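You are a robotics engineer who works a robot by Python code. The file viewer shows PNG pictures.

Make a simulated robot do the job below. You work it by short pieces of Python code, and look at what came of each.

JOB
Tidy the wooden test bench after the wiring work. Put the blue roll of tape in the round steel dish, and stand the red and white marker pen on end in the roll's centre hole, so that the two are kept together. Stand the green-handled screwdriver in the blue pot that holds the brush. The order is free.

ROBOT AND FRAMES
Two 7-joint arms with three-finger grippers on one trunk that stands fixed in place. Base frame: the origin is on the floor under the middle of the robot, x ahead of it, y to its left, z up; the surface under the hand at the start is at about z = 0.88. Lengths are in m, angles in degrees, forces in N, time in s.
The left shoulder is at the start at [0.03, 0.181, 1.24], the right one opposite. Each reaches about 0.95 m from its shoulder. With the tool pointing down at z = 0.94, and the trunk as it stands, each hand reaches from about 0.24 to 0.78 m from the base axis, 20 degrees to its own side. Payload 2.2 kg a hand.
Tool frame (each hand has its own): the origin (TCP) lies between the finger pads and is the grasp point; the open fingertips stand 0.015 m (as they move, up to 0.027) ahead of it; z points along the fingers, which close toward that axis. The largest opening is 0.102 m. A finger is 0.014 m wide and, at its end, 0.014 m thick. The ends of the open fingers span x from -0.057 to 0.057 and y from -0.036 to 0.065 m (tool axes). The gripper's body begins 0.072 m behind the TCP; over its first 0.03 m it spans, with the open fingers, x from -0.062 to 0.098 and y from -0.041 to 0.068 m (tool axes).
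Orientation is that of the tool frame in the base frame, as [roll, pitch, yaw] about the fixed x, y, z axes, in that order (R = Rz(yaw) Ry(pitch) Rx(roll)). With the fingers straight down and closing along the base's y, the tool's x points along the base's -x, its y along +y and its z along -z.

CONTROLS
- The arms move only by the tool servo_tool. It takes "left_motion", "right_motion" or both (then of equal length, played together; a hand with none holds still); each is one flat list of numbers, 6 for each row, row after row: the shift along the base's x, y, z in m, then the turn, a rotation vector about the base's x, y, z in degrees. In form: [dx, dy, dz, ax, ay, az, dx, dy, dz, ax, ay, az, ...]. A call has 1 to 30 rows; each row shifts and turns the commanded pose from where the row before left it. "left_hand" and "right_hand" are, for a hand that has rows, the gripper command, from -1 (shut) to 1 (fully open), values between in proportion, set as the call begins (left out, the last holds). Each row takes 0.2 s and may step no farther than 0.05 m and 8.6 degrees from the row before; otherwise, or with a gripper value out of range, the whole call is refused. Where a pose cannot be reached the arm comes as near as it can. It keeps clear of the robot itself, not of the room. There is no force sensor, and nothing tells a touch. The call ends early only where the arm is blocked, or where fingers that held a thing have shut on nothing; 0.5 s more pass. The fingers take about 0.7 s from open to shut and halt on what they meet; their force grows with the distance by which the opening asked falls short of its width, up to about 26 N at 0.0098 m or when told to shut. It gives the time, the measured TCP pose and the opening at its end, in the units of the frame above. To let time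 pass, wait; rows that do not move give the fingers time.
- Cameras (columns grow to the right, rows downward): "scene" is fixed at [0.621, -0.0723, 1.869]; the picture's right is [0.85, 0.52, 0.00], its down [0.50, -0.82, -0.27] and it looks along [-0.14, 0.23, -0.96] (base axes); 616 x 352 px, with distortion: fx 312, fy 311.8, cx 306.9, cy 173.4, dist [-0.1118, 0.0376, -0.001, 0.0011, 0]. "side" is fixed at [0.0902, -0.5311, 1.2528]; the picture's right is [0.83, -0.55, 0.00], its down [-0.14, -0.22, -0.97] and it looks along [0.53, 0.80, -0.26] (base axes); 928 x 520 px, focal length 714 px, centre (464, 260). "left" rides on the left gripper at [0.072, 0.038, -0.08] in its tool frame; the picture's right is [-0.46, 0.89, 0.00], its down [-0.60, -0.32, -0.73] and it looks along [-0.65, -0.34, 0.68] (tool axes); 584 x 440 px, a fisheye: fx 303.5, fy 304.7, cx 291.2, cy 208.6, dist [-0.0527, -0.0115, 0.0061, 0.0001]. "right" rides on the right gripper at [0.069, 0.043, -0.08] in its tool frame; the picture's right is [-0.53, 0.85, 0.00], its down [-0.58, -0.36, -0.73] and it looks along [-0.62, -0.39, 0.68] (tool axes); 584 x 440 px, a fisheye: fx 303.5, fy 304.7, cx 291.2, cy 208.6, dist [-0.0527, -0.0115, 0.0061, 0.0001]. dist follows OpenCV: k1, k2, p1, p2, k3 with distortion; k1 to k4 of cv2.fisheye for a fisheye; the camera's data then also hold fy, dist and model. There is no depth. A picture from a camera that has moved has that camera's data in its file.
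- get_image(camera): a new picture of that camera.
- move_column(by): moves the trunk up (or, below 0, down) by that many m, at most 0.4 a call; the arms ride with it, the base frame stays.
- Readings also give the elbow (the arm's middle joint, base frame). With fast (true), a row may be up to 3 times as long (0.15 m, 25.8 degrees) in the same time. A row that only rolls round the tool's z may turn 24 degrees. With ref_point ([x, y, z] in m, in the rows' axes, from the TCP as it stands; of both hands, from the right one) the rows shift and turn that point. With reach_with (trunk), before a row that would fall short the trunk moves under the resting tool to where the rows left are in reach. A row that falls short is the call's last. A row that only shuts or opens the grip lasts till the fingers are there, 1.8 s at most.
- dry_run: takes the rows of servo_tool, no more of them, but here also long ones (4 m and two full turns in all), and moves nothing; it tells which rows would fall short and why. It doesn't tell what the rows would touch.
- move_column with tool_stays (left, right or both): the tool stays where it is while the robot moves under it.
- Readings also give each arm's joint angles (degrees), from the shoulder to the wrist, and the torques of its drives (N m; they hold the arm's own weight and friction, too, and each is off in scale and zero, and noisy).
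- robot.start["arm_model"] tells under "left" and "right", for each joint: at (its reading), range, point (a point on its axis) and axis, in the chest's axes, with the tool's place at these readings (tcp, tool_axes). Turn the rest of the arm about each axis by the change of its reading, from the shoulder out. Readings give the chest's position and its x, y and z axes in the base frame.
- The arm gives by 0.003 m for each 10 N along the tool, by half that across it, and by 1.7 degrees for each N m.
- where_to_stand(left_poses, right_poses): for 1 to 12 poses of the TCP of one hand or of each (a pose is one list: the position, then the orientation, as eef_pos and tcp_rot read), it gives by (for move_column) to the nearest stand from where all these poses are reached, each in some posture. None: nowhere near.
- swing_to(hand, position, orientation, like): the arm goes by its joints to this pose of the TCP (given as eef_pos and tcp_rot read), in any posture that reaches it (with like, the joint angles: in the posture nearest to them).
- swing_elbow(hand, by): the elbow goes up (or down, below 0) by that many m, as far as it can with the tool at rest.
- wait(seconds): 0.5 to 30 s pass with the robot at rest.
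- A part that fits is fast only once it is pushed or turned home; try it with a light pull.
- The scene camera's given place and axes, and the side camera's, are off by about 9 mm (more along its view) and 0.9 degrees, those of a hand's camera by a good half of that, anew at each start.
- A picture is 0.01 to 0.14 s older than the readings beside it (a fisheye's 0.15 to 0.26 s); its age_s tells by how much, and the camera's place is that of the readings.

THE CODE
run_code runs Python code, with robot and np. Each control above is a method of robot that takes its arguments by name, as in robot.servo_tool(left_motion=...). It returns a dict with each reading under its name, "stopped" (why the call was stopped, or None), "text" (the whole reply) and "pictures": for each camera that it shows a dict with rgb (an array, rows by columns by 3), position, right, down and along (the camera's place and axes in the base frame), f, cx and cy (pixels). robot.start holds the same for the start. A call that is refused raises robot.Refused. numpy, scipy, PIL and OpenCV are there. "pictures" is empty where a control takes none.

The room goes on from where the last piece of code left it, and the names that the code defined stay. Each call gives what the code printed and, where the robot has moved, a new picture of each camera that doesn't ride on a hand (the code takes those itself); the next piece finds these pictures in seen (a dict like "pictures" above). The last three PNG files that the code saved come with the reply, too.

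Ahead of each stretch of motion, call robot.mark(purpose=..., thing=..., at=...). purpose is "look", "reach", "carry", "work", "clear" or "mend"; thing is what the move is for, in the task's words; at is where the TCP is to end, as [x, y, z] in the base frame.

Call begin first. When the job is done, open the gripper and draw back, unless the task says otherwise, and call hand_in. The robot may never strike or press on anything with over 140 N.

Request:
begin()

```text
The code runs in /workdir/runs/start0.
time: 0.0
left_eef_pos: [0.5353, 0.4449, 1.215]
left_tcp_rot: [-179.9, -0.1, -179.9]
left_gripper_width: 0.0999
left_joint angles: [19.3, 21.8, 4.3, 76.9, -20.0, 71.1, -13.7]
left_joint torques: [-7.51, -21.58, -15.62, -7.81, -0.01, 0.24, -0.3]
left_elbow: [0.2054, 0.3523, 1.5239]
right_eef_pos: [0.4874, -0.0766, 1.2132]
right_tcp_rot: [-179.9, -0.1, 179.9]
right_gripper_width: 0.0997
right_joint angles: [-20.2, 23.1, 0.1, 102.7, -21.2, 62.9, 31.4]
right_joint torques: [-5.28, -14.25, -11.59, -8.46, -0.02, -0.04, -0.08]
right_elbow: [0.2013, -0.2332, 1.5707]
trunk travel left (down, up): [-0.324, 0.216]
chest position: [0.0035, 0.0014, 1.2381]
chest axes: [[1.0, 0.0004, -0.0031], [-0.0004, 1.0, -0.0011], [0.0031, 0.0011, 1.0]]
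at 0 s; pictures: scene, side
```

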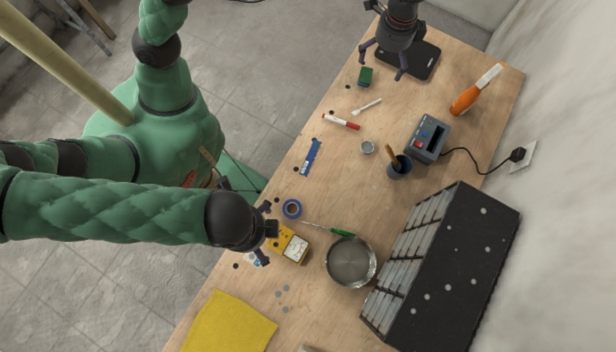

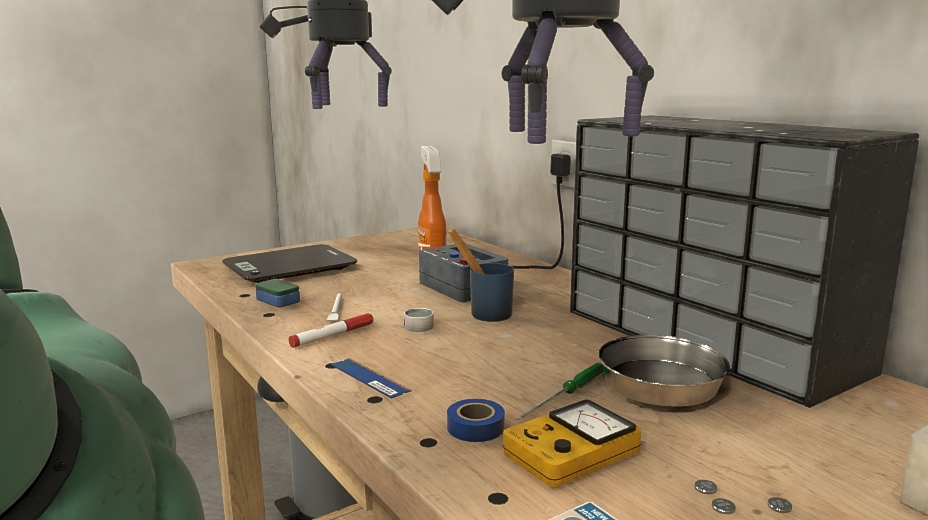

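```python
from PIL import Image
import cv2, json
print(robot.start.keys())
print(robot.start['text'])
print(robot.start['arm_model'])
P={}
for c in ['scene','side','left','right']:
    r=robot.get_image(camera=c)
    P[c]=r['pictures'][c]
    print(c,{k:v for k,v in P[c].items() if k!='rgb'})
def save(name,rgb,box=None,s=2):
    im=Image.fromarray(np.asarray(rgb).astype(np.uint8))
    if box: im=im.crop(box)
    im=im.resize((int(im.width*s),int(im.height*s)),Image.BICUBIC)
    im.save(name)
save('a.png',P['scene']['rgb'],(240,60,480,320),5)
save('l.png',P['left']['rgb'])
save('r.png',P['right']['rgb'])
```

```text
dict_keys(['stopped', 'text', 'time', 'left_eef_pos', 'left_tcp_rot', 'left_gripper_width', 'left_joint angles', 'left_joint torques', 'left_elbow', 'right_eef_pos', 'right_tcp_rot', 'right_gripper_width', 'right_joint angles', 'right_joint torques', 'right_elbow', 'trunk travel left (down, up)', 'chest position', 'chest axes', 'pictures', 'arm_model'])
time: 0.0
left_eef_pos: [0.5353, 0.4449, 1.215]
left_tcp_rot: [-179.9, -0.1, -179.9]
left_gripper_width: 0.0999
left_joint angles: [19.3, 21.8, 4.3, 76.9, -20.0, 71.1, -13.7]
left_joint torques: [-7.51, -21.58, -15.62, -7.81, -0.01, 0.24, -0.3]
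left_elbow: [0.2054, 0.3523, 1.5239]
right_eef_pos: [0.4874, -0.0766, 1.2132]
right_tcp_rot: [-179.9, -0.1, 179.9]
right_gripper_width: 0.0997
right_joint angles: [-20.2, 23.1, 0.1, 102.7, -21.2, 62.9, 31.4]
right_joint torques: [-5.28, -14.25, -11.59, -8.46, -0.02, -0.04, -0.08]
right_elbow: [0.2013, -0.2332, 1.5707]
trunk travel left (down, up): [-0.324, 0.216]
chest position: [0.0035, 0.0014, 1.2381]
chest axes: [[1.0, 0.0004, -0.0031], [-0.0004, 1.0, -0.0011], [0.0031, 0.0011, 1.0]]
{'left': {'at': [19.26, 21.84, 4.31, 76.86, -19.97, 71.13, -13.71], 'range': [[-129.0, 129.0], [-84.0, 118.0], [-26.0, 95.0], [2.0, 147.0], [-164.0, 164.0], [-115.0, 115.0], [-172.0, 172.0]], 'point': [[0.0267, 0.1226, -0.1558], [0.0262, 0.1799, 0.0016], [0.0915, 0.2609, 0.1573], [0.2012, 0.3488, 0.2866], [0.311, 0.389, 0.2853], [0.5274, 0.4419, 0.2104], [0.5277, 0.4419, 0.1404]], 'axis': [[-0.0029, 0.3419, 0.9398], [-0.3289, 0.8872, -0.3237], [-0.3289, 0.8872, -0.3237], [-0.3289, 0.8872, -0.3237], [-0.9208, -0.2251, 0.3186], [-0.2375, 0.9714, -0.0001], [-0.005, -0.0012, 1.0]], 'slides': [False, False, False, False, False, False, False], 'tcp': [0.5285, 0.4421, -0.0181], 'tool_axes': [[-1.0, -0.0004, -0.005], [-0.0004, 1.0, 0.0012], [0.005, 0.0012, -1.0]]}, 'right': {'at': [-20.18, 23.08, 0.08, 102.68, -21.24, 62.89, 31.35], 'range': [[-129.0, 129.0], [-84.0, 118.0], [-26.0, 95.0], [2.0, 147.0], [-164.0, 164.0], [-115.0, 115.0], [-172.0, 172.0]], 'point': [[0.0267, -0.125, -0.1561], [0.0262, -0.1826, 0.0012], [0.0946, -0.2181, 0.1719], [0.196, -0.2369, 0.3326], [0.3011, -0.189, 0.3144], [0.4802, -0.08, 0.2083], [0.4806, -0.0799, 0.1383]], 'axis': [[0.0029, 0.3439, -0.939], [-0.346, 0.8813, 0.3218], [-0.346, 0.8813, 0.3218], [-0.346, 0.8813, 0.3218], [0.7623, 0.464, -0.4513], [-0.5207, 0.8538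, -0.0016], [0.0052, 0.0012, -1.0]], 'slides': [False, False, False, False, False, False, False], 'tcp': [0.4814, -0.0797, -0.0202], 'tool_axes': [[-1.0, -0.0004, -0.0052], [-0.0004, 1.0, 0.0012], [0.0052, 0.0012, -1.0]]}}
scene {'position': array([ 0.621 , -0.0723,  1.869 ]), 'right': array([0.8542, 0.5199, 0.    ]), 'down': array([ 0.5007, -0.8227, -0.2691]), 'along': array([-0.1399,  0.2299, -0.9631]), 'f': 312.0, 'cx': 306.9, 'cy': 173.4, 'fy': 311.8, 'dist': array([-0.1118,  0.0376, -0.001 ,  0.0011,  0.    ]), 'model': 'radial', 'age_s': 0.031}
side {'position': array([ 0.0902, -0.5311,  1.2528]), 'right': array([ 0.8329, -0.5534,  0.    ]), 'down': array([-0.1445, -0.2175, -0.9653]), 'along': array([ 0.5342,  0.804 , -0.2611]), 'f': 714.3, 'cx': 464.0, 'cy': 260.0, 'age_s': 0.035}
left {'position': array([0.4636, 0.4839, 1.2953]), 'right': array([ 0.4642,  0.8857, -0.0013]), 'down': array([ 0.6046, -0.3159,  0.7312]), 'along': array([ 0.6473, -0.3402, -0.6822]), 'f': 303.5, 'cx': 291.2, 'cy': 208.6, 'fy': 304.7, 'dist': array([-0.0527, -0.0115,  0.0061,  0.0001]), 'model': 'fisheye', 'age_s': 0.225}
right {'position': array([ 0.4207, -0.0336,  1.2953]), 'right': array([ 0.5337,  0.8456, -0.0027]), 'down': array([ 0.578 , -0.3624,  0.7312]), 'along': array([ 0.6173, -0.3918, -0.6821]), 'f': 303.5, 'cx': 291.2, 'cy': 208.6, 'fy': 304.7, 'dist': array([-0.0527, -0.0115,  0.0061,  0.0001]), 'model': 'fisheye', 'age_s': 0.248}
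at 0 s; pictures: a.png, l.png, r.png
```

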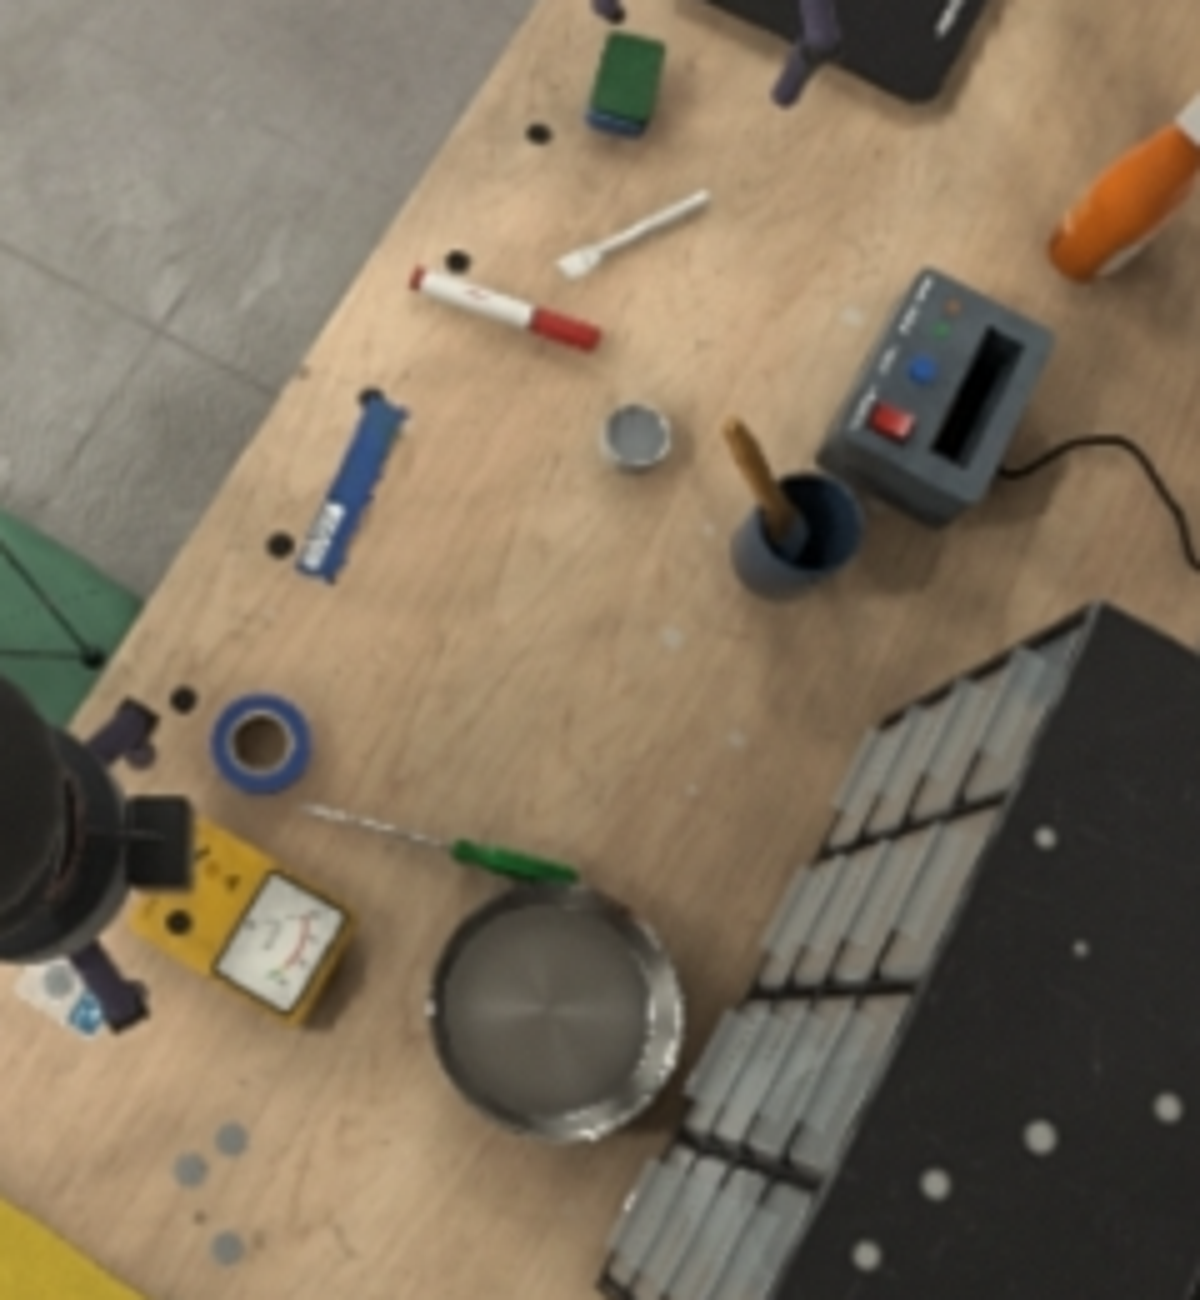

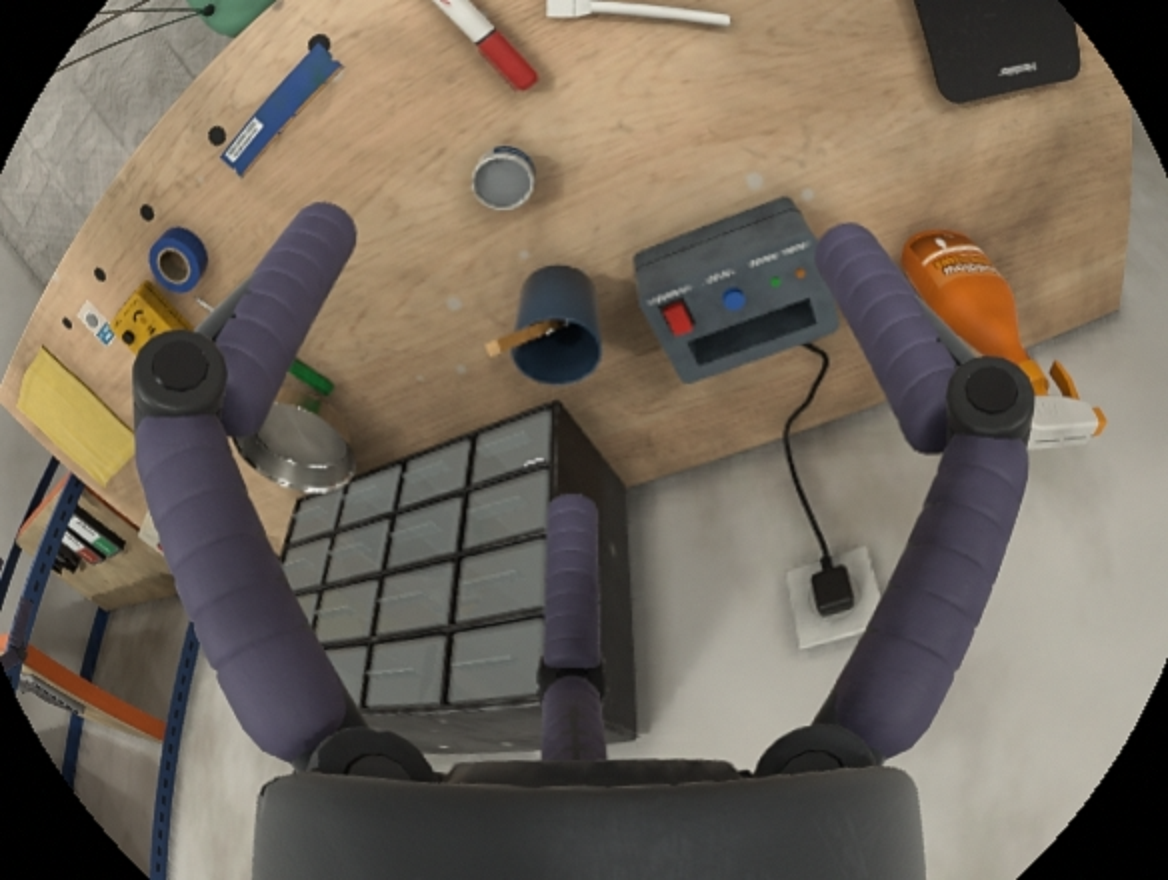

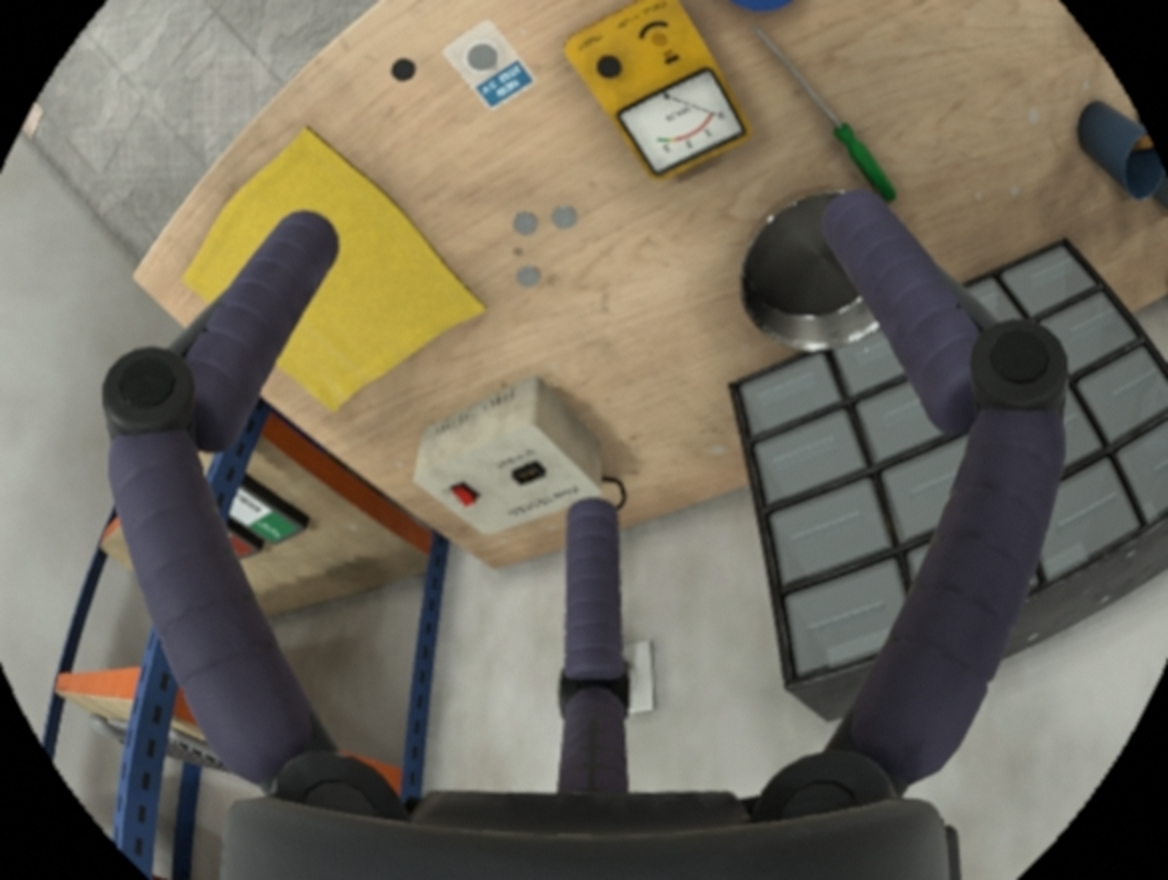

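```python
save('a.png',P['side']['rgb'],(420,310,760,500),4)
save('b.png',P['side']['rgb'],(230,200,570,420),4)
save('c.png',P['side']['rgb'],(480,0,680,160),5)
```

```text
at 0 s; pictures: a.png, b.png, c.png
```

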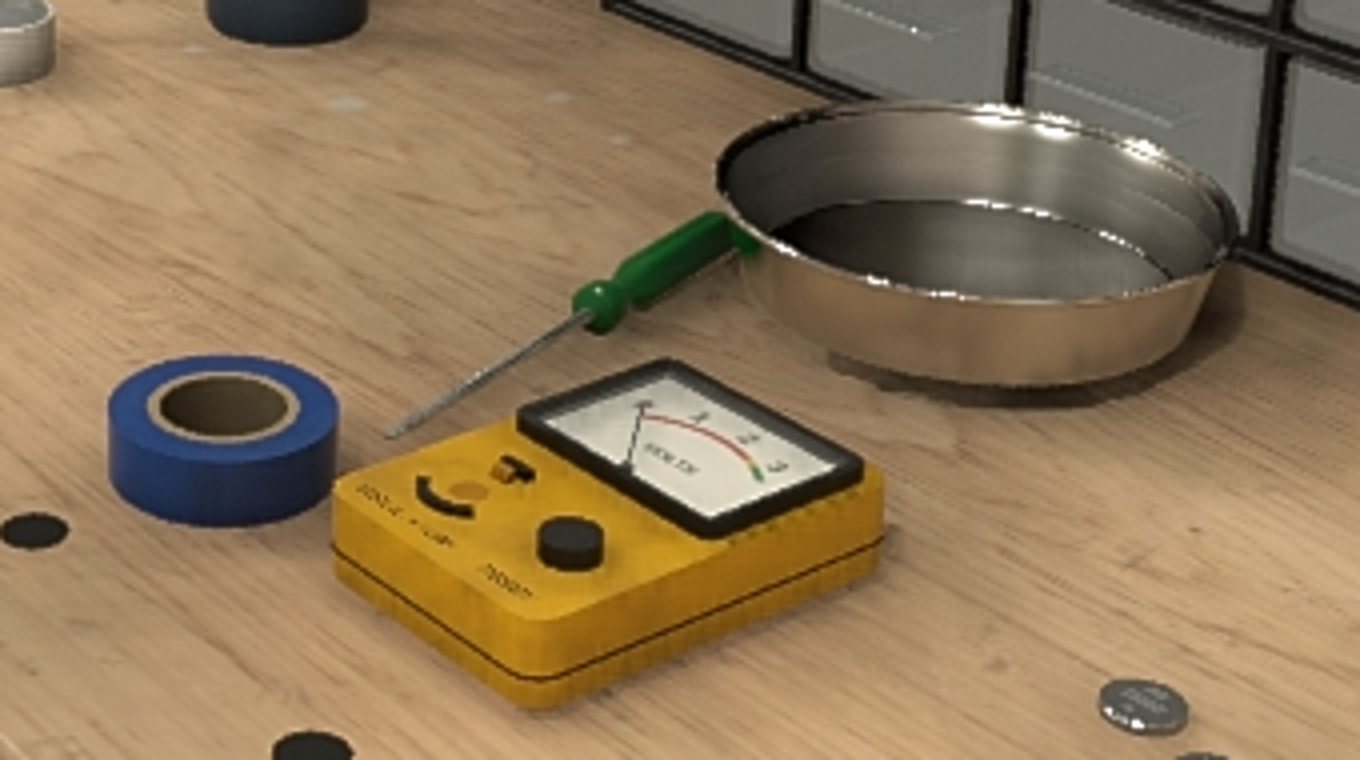

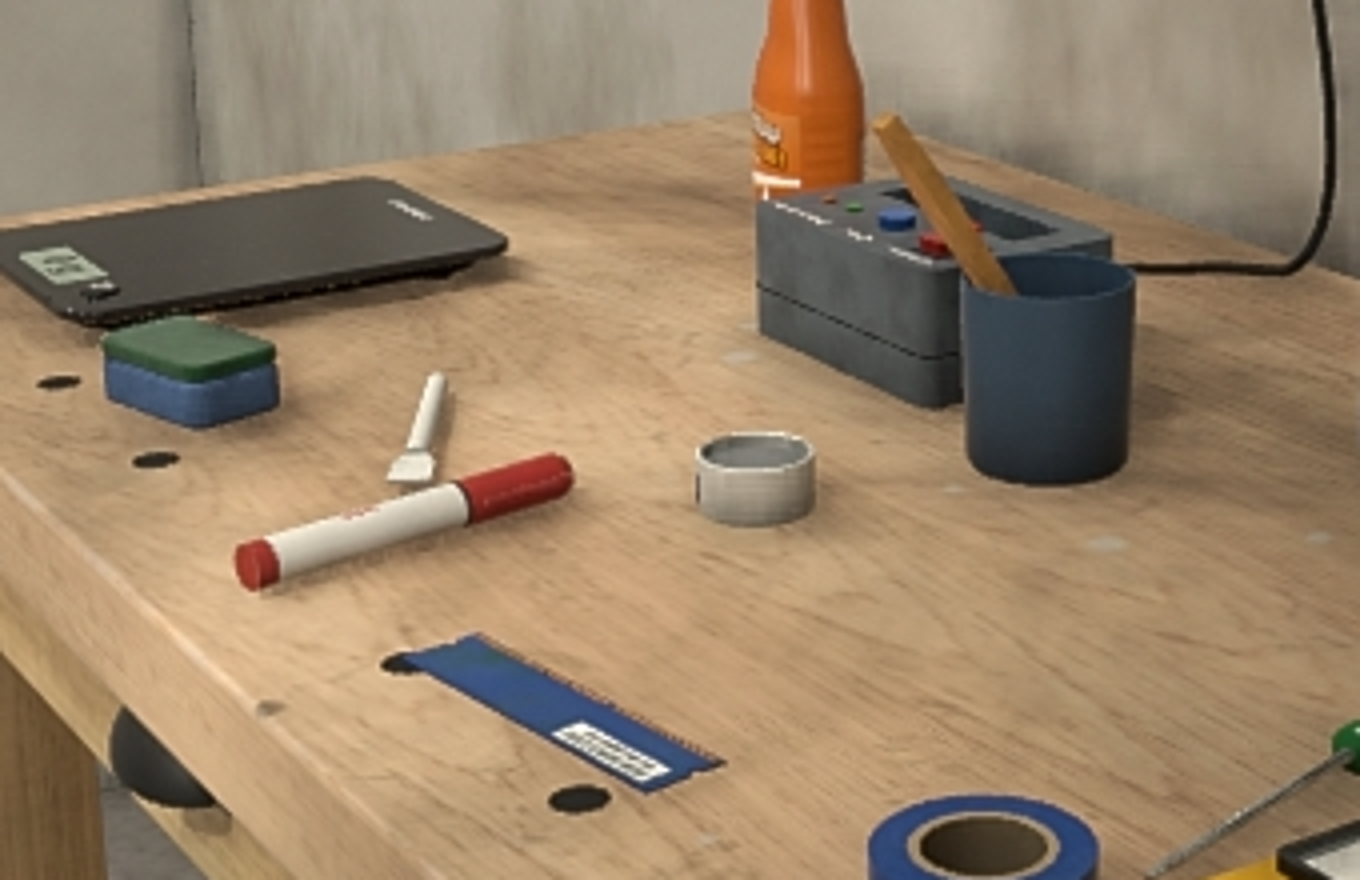

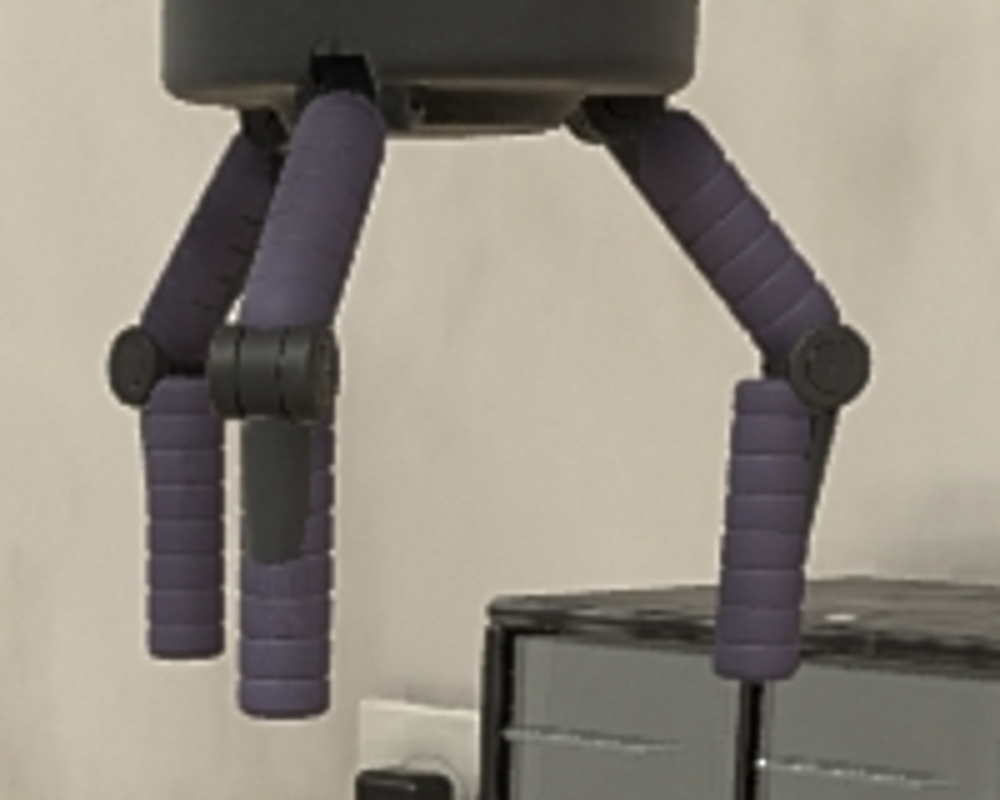

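```python
from scipy.spatial.transform import Rotation as Rot
from scipy.optimize import least_squares
def camR(c): 
    M=np.array([c['right'],c['down'],c['along']]).T
    U,_,Vt=np.linalg.svd(M); return U@Vt
def proj(c,X):
    X=np.atleast_2d(X); p=(X-c['position'])@camR(c)
    fy=c.get('fy',c['f']); m=c.get('model')
    if m=='fisheye':
        r=np.hypot(p[:,0],p[:,1]); th=np.arctan2(r,p[:,2]); k=c['dist']
        td=th*(1+k[0]*th**2+k[1]*th**4+k[2]*th**6+k[3]*th**8)
        x=p[:,0]/r*td;y=p[:,1]/r*td
    else:
        x=p[:,0]/p[:,2];y=p[:,1]/p[:,2]
        if m=='radial':
            k1,k2,p1,p2,k3=c['dist'];r2=x*x+y*y;q=1+k1*r2+k2*r2**2+k3*r2**3
            x,y=x*q+2*p1*x*y+p2*(r2+2*x*x), y*q+p1*(r2+2*y*y)+2*p2*x*y
    return np.c_[c['f']*x+c['cx'],fy*y+c['cy']]
def ray(c,uv):
    fy=c.get('fy',c['f']); m=c.get('model')
    K=np.array([[c['f'],0,c['cx']],[0,fy,c['cy']],[0,0,1.]])
    pt=np.array([[uv]],float)
    if m=='fisheye': n=cv2.fisheye.undistortPoints(pt,K,np.array(c['dist']))[0,0]
    elif m=='radial': n=cv2.undistortPoints(pt,K,np.array(c['dist']))[0,0]
    else: n=[(uv[0]-c['cx'])/c['f'],(uv[1]-c['cy'])/fy]
    d=camR(c)@np.array([n[0],n[1],1]); return d/np.linalg.norm(d)
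def onz(c,uv,z):
    d=ray(c,uv); return c['position']+d*(z-c['position'][2])/d[2]
def tri(obs):
    A=np.zeros((3,3));b=np.zeros(3)
    for c,uv in obs:
        d=ray(c,uv);M=np.eye(3)-np.outer(d,d);A+=M;b+=M@c['position']
    return np.linalg.solve(A,b)
def corr(c,d):
    c=dict(c);R=camR(c)
    c['position']=c['position']+R@d[:3]
    R2=R@Rot.from_rotvec(d[3:6]).as_matrix()
    c['right'],c['down'],c['along']=R2.T
    return c
S=lambda x,y:('scene',(240+x/5,60+y/5))
A_=lambda x,y:('side',(420+x/4,310+y/4))
B_=lambda x,y:('side',(230+x/4,200+y/4))
C_=lambda x,y:('side',(480+x/5,y/5))
L_=lambda x,y:('left',(x/2,y/2))
R_=lambda x,y:('right',(x/2,y/2))
F={ # name:(height above table or None, obs)
'h2':(0,[S(539,133),B_(155,459)]),
'h5':(0,[S(280,545),B_(579,798),L_(217,135)]),
'h6':(0,[S(183,699),A_(34,530),L_(147,212)]),
'h7':(0,[('side',(498.2,498.5)),L_(99,274)]),
'h8':(0,[('scene',(236,266)),L_(67,323),R_(403,69)]),
's1':(0,[S(850,317),B_(738,357),L_(755,181)]),
's2':(0,[S(671,637),B_(1106,544),L_(454,303),R_(1033,117)]),
's3':(0,[S(736,740),A_(558,98),L_(461,369),R_(1015,190)]),
's4':(0,[S(692,790),A_(620,139),L_(421,378),R_(980,197)]),
'c1':(.003,[S(231,1139),A_(1143,702),R_(564,216)]),
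'c2':(.003,[S(191,1169),('side',(723.7,505)),R_(525,223)]),
'c3':(.003,[S(228,1248),('side',(780,504)),R_(528,276)]),
'bb':(None,[S(923,369),B_(897,215),L_(734,300)]),
'knob':(None,[S(179,922),A_(570,535),R_(609,67)]),
'tip':(None,[S(304,808),A_(388,436),R_(755,29),L_(197,299)]),
'brush':(None,[S(733,424),B_(886,121),L_(493,348)]),
'cabTR':(None,[('side',(838,143)),R_(787,686)]),
'cabBR':(None,[('side',(807,406)),R_(729,386),S(600,1285)]),
'cabBL':(0,[A_(602,8),R_(1066,239),L_(557,402)]),
}
names=list(F); cams=['scene','side','left','right']
def TR(r,h): return np.array(r[h+'_eef_pos']),Rot.from_euler('xyz',r[h+'_tcp_rot'],degrees=True).as_matrix()
pr,Rr=TR(robot.start,'right'); pl,Rl=TR(robot.start,'left')
def tip(p,R,a,r=0.057,z=0.0155): return p+R@np.array([r*np.cos(np.radians(a)),r*np.sin(np.radians(a)),z])
for a in [90,-30,210]:
    print(a,proj(P['side'],tip(pr,Rr,a)),proj(P['side'],tip(pl,Rl,a)),proj(P['scene'],tip(pl,Rl,a)),proj(P['scene'],tip(pr,Rr,a)),2*proj(P['left'],tip(pl,Rl,a)),2*proj(P['right'],tip(pr,Rr,a)))
print(C_(185,657),C_(284,714),C_(757,677))
for n in names: print(n,tri([(P[c],uv) for c,uv in F[n][1]]).round(4))
save('a.png',P['side']['rgb'],(250,0,410,120),6)
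save('b.png',P['scene']['rgb'],(340,0,460,100),8)
save('c.png',P['scene']['rgb'],(200,180,320,280),8)
```

```text
90 [[517.57175511 130.81674275]] [[331.30780155 103.29434194]] [[393.80332989  44.19576847]] [[267.12526449 205.72202492]] [[836.85008971 248.55006923]] [[833.48734239 216.94571989]]
-30 [[534.90376727 141.72736156]] [[323.12628658 106.63832848]] [[361.77357643  58.99223855]] [[226.46536626 227.12629905]] [[322.89144793 232.16781747]] [[320.89577224 234.74963384]]
210 [[627.41072654 135.31439861]] [[386.71161057 104.73286706]] [[396.61679621  76.90713123]] [[264.61637486 251.89505248]] [[570.11275537 505.79474322]] [[588.23967571 495.8444377 ]]
('side', (517.0, 131.4)) ('side', (536.8, 142.8)) ('side', (631.4, 135.4))
h2 [0.428  0.5259 0.8725]
h5 [0.4313 0.1639 0.8727]
h6 [0.4318 0.0422 0.8736]
h7 [ 0.4279 -0.0769  0.8768]
h8 [ 0.4337 -0.2003  0.8703]
s1 [0.6877 0.5143 0.8737]
s2 [0.6846 0.2445 0.8765]
s3 [0.7519 0.206  0.8768]
s4 [0.7431 0.1631 0.8769]
c1 [ 0.6058 -0.1699  0.8738]
c2 [ 0.5944 -0.1984  0.8735]
c3 [ 0.6379 -0.2257  0.8734]
bb [0.7391 0.465  0.9419]
knob [ 0.5113 -0.0748  0.9027]
tip [0.5353 0.0254 0.8811]
brush [0.6462 0.3283 1.0204]
cabTR [ 0.8273 -0.124   1.1784]
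cabBR [ 0.841  -0.1291  0.8749]
cabBL [0.825  0.2682 0.8823]
at 0 s; pictures: a.png, b.png, c.png
```

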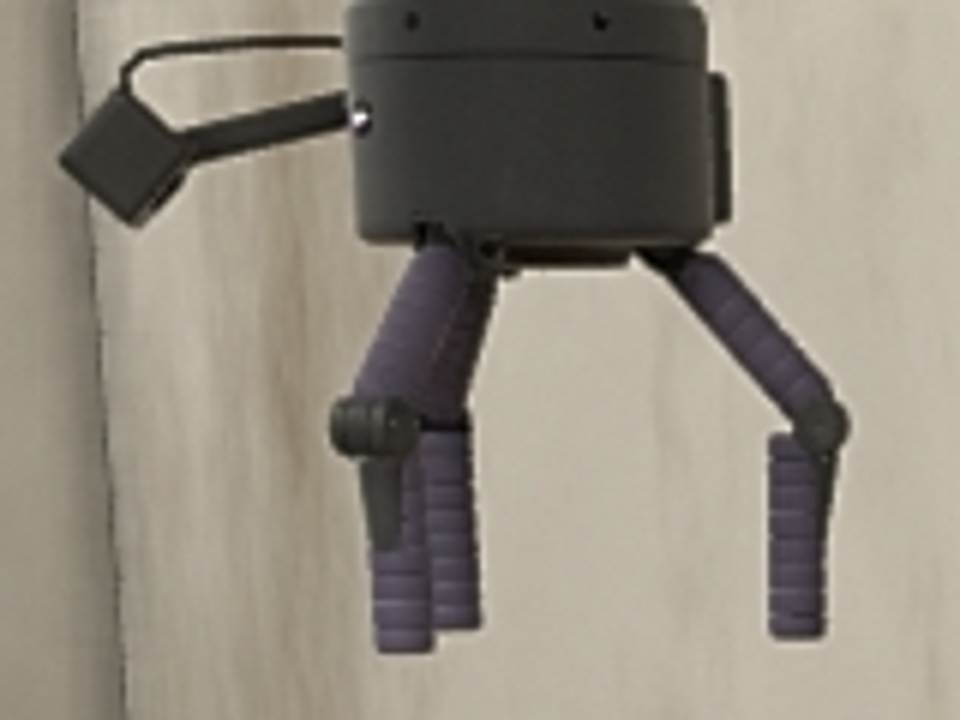

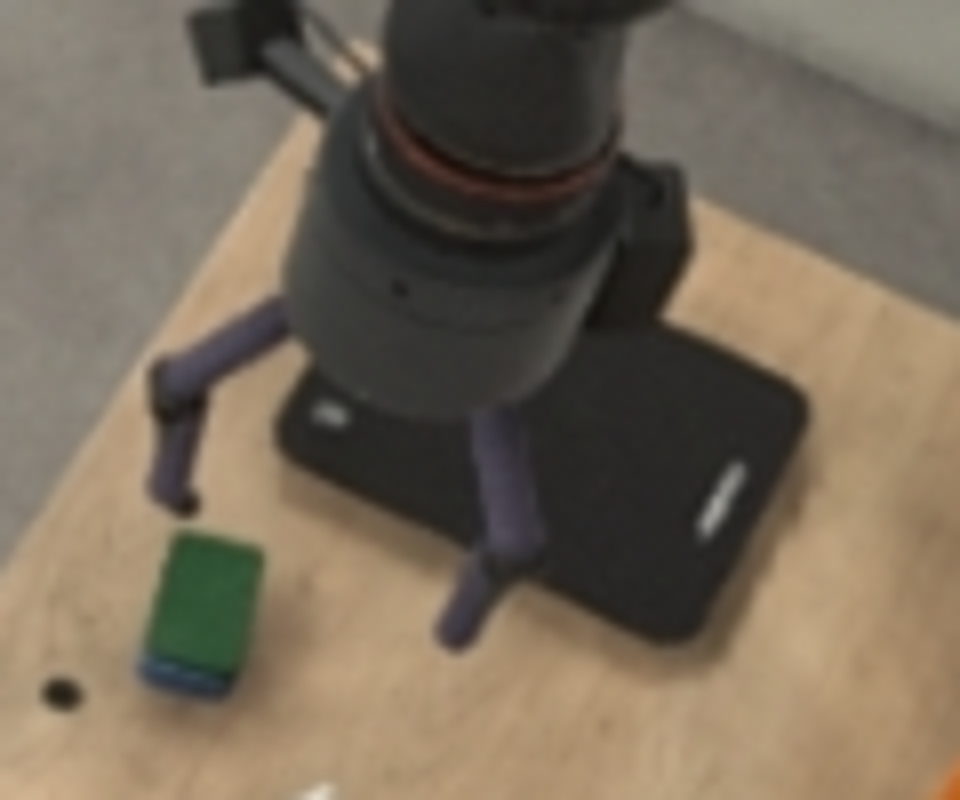

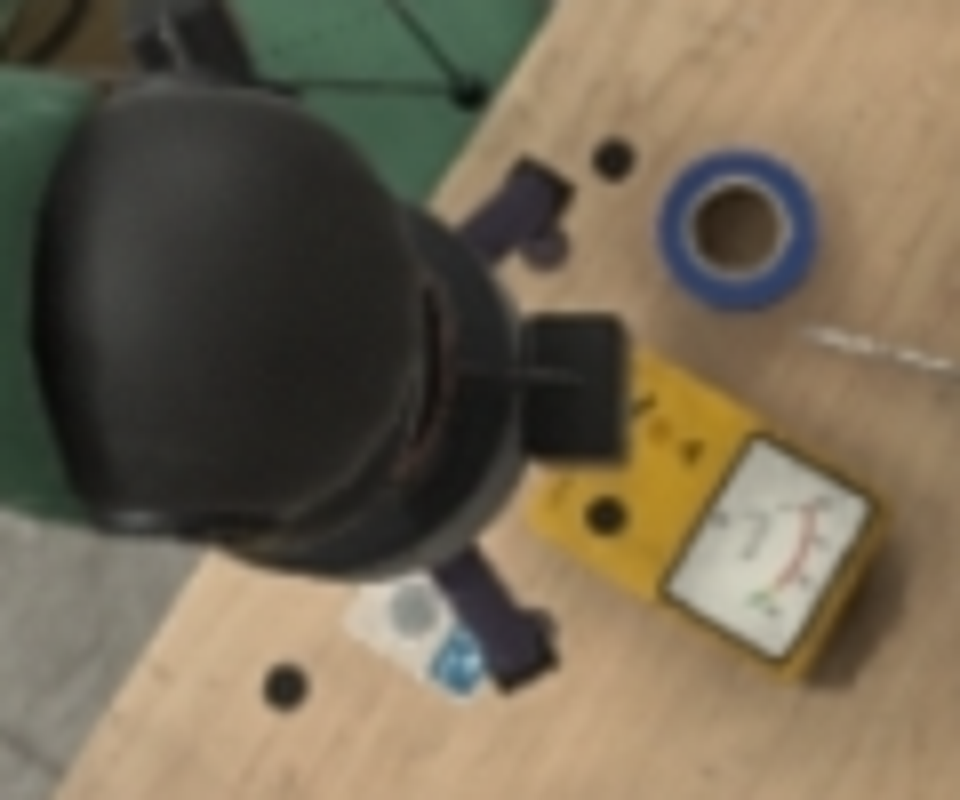

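```python
K=[('side',tip(pr,Rr,90),(517,131.4)),('side',tip(pr,Rr,-30),(536.8,142.5)),('side',tip(pr,Rr,210),(631.4,135.2)),
('side',tip(pl,Rl,90),(326.2,104.8)),('side',tip(pl,Rl,-30),(317.3,108.7)),('side',tip(pl,Rl,210),(382.8,106.3)),
('scene',tip(pl,Rl,-30),(361.2,61.2)),('scene',tip(pl,Rl,210),(397,79.1)),('scene',tip(pr,Rr,90),(268.1,210.9)),('scene',tip(pr,Rr,210),(266.5,258.7)),
('left',tip(pl,Rl,90),(847/2,253/2)),('left',tip(pl,Rl,-30),(324/2,231/2)),('left',tip(pl,Rl,210),(573/2,508/2)),
('right',tip(pr,Rr,90),(856/2,220/2)),('right',tip(pr,Rr,-30),(307/2,239/2)),('right',tip(pr,Rr,210),(593/2,513/2))]
X0=np.array([tri([(P[c],uv) for c,uv in F[n][1]]) for n in names])
def res(v,pr_=False):
    D=v[:24].reshape(4,6);zt=v[24];X=v[25:].reshape(-1,3)
    C={c:corr(P[c],D[i]) for i,c in enumerate(cams)};r=[]
    for i,c in enumerate(cams):
        s=1 if i<2 else .55
        r+=list(D[i,:3]/(np.array([.006,.006,.012])*s))+list(D[i,3:]/(np.radians(.6)*s))
    for j,n in enumerate(names):
        h,obs=F[n]
        if h is not None:r.append((X[j,2]-zt-h)/.0007)
        for c,uv in obs:
            e=proj(C[c],X[j])[0]-uv; r+=list(e/.5)
            if pr_:print(n,c,e.round(1))
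    for c,x,uv in K:
        e=proj(C[c],x)[0]-uv; r+=list(e/(1.0 if c in('side','scene') else 2))
        if pr_:print('K',c,e.round(1))
    return np.array(r)
sol=least_squares(res,np.r_[np.zeros(24),.875,X0.ravel()],loss='soft_l1',x_scale=.01)
res(sol.x,True)
D=sol.x[:24].reshape(4,6);ZT=sol.x[24];print(D[:,:3].round(4),np.degrees(D[:,3:]).round(2),ZT)
DD={c:D[i] for i,c in enumerate(cams)}
C={c:corr(P[c],DD[c]) for c in cams}
for n,x in zip(names,sol.x[25:].reshape(-1,3)):print(n,x.round(4))
cov=np.linalg.inv(sol.jac.T@sol.jac);print(np.sqrt(np.diag(cov))[24:34])
```

```text
h2 scene [0.1 0.1]
h2 side [-0.1  0. ]
h5 scene [0.3 0.1]
h5 side [-0.1  0. ]
h5 left [-0.1  0. ]
h6 scene [0.3 0.2]
h6 side [-0.1  0.1]
h6 left [-0.   0.1]
h7 side [-0.   0.1]
h7 left [0.3 0. ]
h8 scene [-0.   0.1]
h8 left [ 0.4 -0. ]
h8 right [-0.1 -0.1]
s1 scene [ 0.3 -0.1]
s1 side [ 0.2 -0. ]
s1 left [-0.1 -0.2]
s2 scene [0.2 0.2]
s2 side [-0.   0.1]
s2 left [-0.2  0.2]
s2 right [ 0.4 -0.3]
s3 scene [-0.1 -0.1]
s3 side [-0.2  0. ]
s3 left [-0.1  0.1]
s3 right [-0.1  0.5]
s4 scene [ 0.3 -0.1]
s4 side [-0.2  0. ]
s4 left [0.  0.4]
s4 right [-0.4 -0.1]
c1 scene [0.1 0. ]
c1 side [-0.2  0.1]
c1 right [-0.1  0.6]
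c2 scene [-0.   0.2]
c2 side [-0.1 -0.1]
c2 right [-0.1  0.2]
c3 scene [-0.1  0. ]
c3 side [-0.1 -0.1]
c3 right [-0.2  0.4]
bb scene [-0.3 -0. ]
bb side [-0.1  0.2]
bb left [0.1 0.3]
knob scene [0.  0.1]
knob side [ 0.2 -0. ]
knob right [ 0.  -0.3]
tip scene [-0.4 -0.1]
tip side [1.2 0. ]
tip right [ 0.7 -0.2]
tip left [-0.7 -1. ]
brush scene [-0.3 -0.1]
brush side [-0.1  0.1]
brush left [0.1 0.2]
cabTR side [-0.   0.1]
cabTR right [0.  0.1]
cabBR side [ 0.7 -0.2]
cabBR right [ 0.5 -1. ]
cabBR scene [-0.5 -0.4]
cabBL side [0.3 0.1]
cabBL right [-0.2 -0.1]
cabBL left [ 0.3 -0.8]
K side [ 0.8 -0. ]
K side [ 0.  -0.1]
K side [-1.4  0.2]
K side [ 0.  -0.5]
K side [ 0.9 -1. ]
K side [-0.3 -0.8]
K scene [ 0.4 -0.1]
K scene [ 0.1 -0.4]
K scene [-0.1  0.3]
K scene [-0.4 -0.3]
K left [-0.6 -1.3]
K left [0.3 0.1]
K left [0.2 0.1]
K right [-1.5  0.7]
K right [ 1.5 -0.5]
K right [-0.8 -1.7]
[[-0.0045 -0.0029  0.0114]
 [-0.0055 -0.0023  0.0114]
 [-0.0017 -0.0008  0.0016]
 [-0.0008 -0.0026  0.0066]] [[ 0.56  0.19  0.8 ]
 [ 0.04  0.49  0.36]
 [-0.12  0.27 -0.07]
 [ 0.06  0.   -0.13]] 0.8791192631703544
h2 [0.4317 0.5289 0.8792]
h5 [0.4319 0.1698 0.8792]
h6 [0.4318 0.0499 0.8792]
h7 [ 0.4315 -0.0703  0.8794]
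h8 [ 0.4323 -0.1897  0.8792]
s1 [0.687  0.5136 0.8792]
s2 [0.6821 0.2446 0.8789]
s3 [0.7484 0.206  0.8789]
s4 [0.7396 0.1637 0.8791]
c1 [ 0.5976 -0.1644  0.882 ]
c2 [ 0.5861 -0.1923  0.8818]
c3 [ 0.628  -0.2191  0.8817]
bb [0.7371 0.4639 0.9458]
knob [ 0.5063 -0.071   0.9104]
tip [0.5323 0.0283 0.8853]
brush [0.6444 0.3292 1.0238]
cabTR [ 0.8208 -0.1243  1.1759]
cabBR [ 0.8264 -0.1262  0.881 ]
cabBL [0.8264 0.2671 0.8801]
[0.00141972 0.00135727 0.00257508 0.00152639 0.00104807 0.00118626
 0.00139043 0.00110823 0.00131313 0.00144172]
at 0 s; pictures: none, as the robot has not moved
```

```python
ZT=0.8792
def T(*o): return tri([(C[c],uv) for c,uv in o])
def Z(o,z): return onz(C[o[0]],o[1],z)
def circ(obs,x0,CC=None):
    CC=CC or C
    def f(v):
        r=[]
        t=np.linspace(0,2*np.pi,1440);X=np.c_[v[0]+v[3]*np.cos(t),v[1]+v[3]*np.sin(t),np.full_like(t,v[2])]
        pp={c:proj(CC[c],X) for c in set(o[0] for o in obs)}
        for c,uv in obs:
            r.append(cv2.pointPolygonTest(pp[c].astype(np.float32),tuple(map(float,uv)),True))
        return np.array(r)
    s=least_squares(f,x0,diff_step=1e-4,x_scale=.01);print(s.x.round(4),np.abs(s.fun).max().round(2));return s.x
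print('tape outer');tape=circ([A_(108,405),A_(339,403),A_(224,354),A_(224,460),S(212,745),S(312,745),S(262,694),S(262,794)],[.49,.04,.9,.03])
print('tape hole');circ([A_(160,406),A_(288,406),A_(224,377),A_(224,436),S(236,742),S(289,742),S(262,716),S(262,769)],[.49,.04,.9,.016])
print('dish rim');dish=circ([A_(714,178),A_(1242,228),A_(930,98),A_(1030,303),A_(800,255),S(428,1010),S(686,1012),S(556,882),S(557,1141)],[.72,0,.91,.08])
print('pot rim');pot=circ([B_(961,275),B_(1136,277),B_(1048,253),B_(1048,299),S(863,522),S(812,472),S(810,571),L_(512,350),L_(601,350),L_(556,383)],[.72,.33,.96,.03])
print('pot base',Z(B_(1046,485),ZT),Z(B_(967,460),ZT),Z(B_(1128,460),ZT))
print('dish floor edge',Z(A_(930,200),ZT+.002),Z(S(446,1010),ZT+.002),Z(S(648,1010),ZT+.002),Z(S(548,1110),ZT+.002),Z(A_(1010,387),ZT))
print('marker',T(S(414,277),B_(247,567)),T(S(598,340),B_(568,472),L_(529,82)),T(S(533,319),B_(466,502),L_(486,39)))
for z in [ZT+.009]:
    print(Z(S(414,277),z),Z(B_(247,567),z),Z(S(598,340),z),Z(B_(568,472),z),Z(L_(529,82),z))
print('sd',T(S(578,877),R_(891,197),L_(331,391)),T(S(455,850),R_(839,126),A_(588,314)),T(S(304,808),A_(388,436),R_(755,29)))
print('cab top L',T(('side',(577,121)),S(1099,602)))
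print('meter corners',Z(A_(335,485),.904),Z(A_(530,620),.904),Z(A_(884,475),.904),Z(S(205,815),.904),Z(S(358,912),.904))
print('brush at rim',T(B_(990,280),S(778,510)))
print('tin',T(B_(755,451),S(637,434),L_(503,180)))
print('bottle top',T(('side',(430,147)),('scene',(499,67))))
print('box', T(B_(757,203),S(927,267)),T(B_(1110,238),S(968,508)))
```

```text
tape outer
[0.491  0.049  0.8979 0.0308] 0.37
tape hole
[0.4913 0.0494 0.8973 0.017 ] 0.16
dish rim
[ 0.7247 -0.0018  0.9205  0.075 ] 0.51
pot rim
[0.7174 0.3292 0.9536 0.033 ] 0.83
pot base [0.7006597  0.30621068 0.8792    ] [0.69218439 0.34664395 0.8792    ] [0.74368493 0.31087601 0.8792    ]
dish floor edge [0.78296002 0.06252119 0.8812    ] [ 0.67064966 -0.03329925  0.8812    ] [0.77751897 0.02854451 0.8812    ] [ 0.75289491 -0.05377818  0.8812    ] [ 0.70195146 -0.03880009  0.8792    ]
marker [0.41231836 0.37957035 0.88715091] [0.54430686 0.4006915  0.88862774] [0.4996663  0.39218932 0.88892772]
[0.41238393 0.37919039 0.8882    ] [0.41148053 0.37675667 0.8882    ] [0.54344697 0.40190559 0.8882    ] [0.5466759  0.40033866 0.8882    ] [0.54310974 0.40093161 0.8882    ]
sd [0.70056922 0.07579266 0.88770441] [0.62639683 0.05400983 0.88532991] [0.53236279 0.02851691 0.88489047]
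cab top L [0.82670044 0.26729197 1.17536075]
meter corners [ 0.48225161 -0.01135278  0.904     ] [ 0.48094902 -0.08591025  0.904     ] [ 0.59778155 -0.08480885  0.904     ] [ 0.48502408 -0.0077568   0.904     ] [ 0.59511311 -0.01074017  0.904     ]
brush at rim [0.69422138 0.32797675 0.95538587]
tin [0.59776226 0.34971569 0.90020306]
bottle top [0.82679182 0.68743175 1.10205745]
box [0.71141584 0.53680988 0.93991797] [0.80168623 0.3964687  0.94061159]
at 0 s; pictures: none, as the robot has not moved
```

```python
save('a.png',P['side']['rgb'],(550,320,750,430),7)
save('b.png',P['right']['rgb'],(350,40,480,190),7)
save('c.png',P['left']['rgb'],(220,110,320,210),9)
R0=np.diag([-1.,1,-1])
def Rz(a): return Rot.from_euler('z',a,degrees=True).as_matrix()
def Ry(a): return Rot.from_euler('y',a,degrees=True).as_matrix()
def eul(R): return Rot.from_matrix(R).as_euler('xyz',degrees=True)
def Rdown(a): return Rz(a)@R0
def Rhor(az,pitch=90): return Rz(az)@Ry(-pitch)@Rdown(-60)
def pose(p,R): return [float(x) for x in list(p)+list(eul(R))]
rp=[pose([.491,.049,.905],Rdown(-35)),pose([.725,0,.915],Rdown(-40)),pose([.655,.06,.906],Rdown(-44.4)),pose([.717,.31,1.12],Rhor(60)),pose([.717,.31,1.01],Rhor(60))]
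lp=[pose([.5,.39,.906],Rdown(-50.5)),pose([.725,0,1.08],Rhor(-25)),pose([.725,0,.985],Rhor(-25)),pose([.65,0.03,.985],Rhor(-25))]
for p in rp: print(robot.where_to_stand(right_poses=[p])['text'])
for p in lp: print(robot.where_to_stand(left_poses=[p])['text'])
print(robot.where_to_stand(right_poses=rp)['text'])
```

```text
by: 0.0
by: None
by: -0.1
by: -0.1
by: -0.2
by: 0.0
by: 0.0
by: 0.0
by: 0.0
by: None
at 0 s; pictures: scene, side, a.png, b.png, c.png
```

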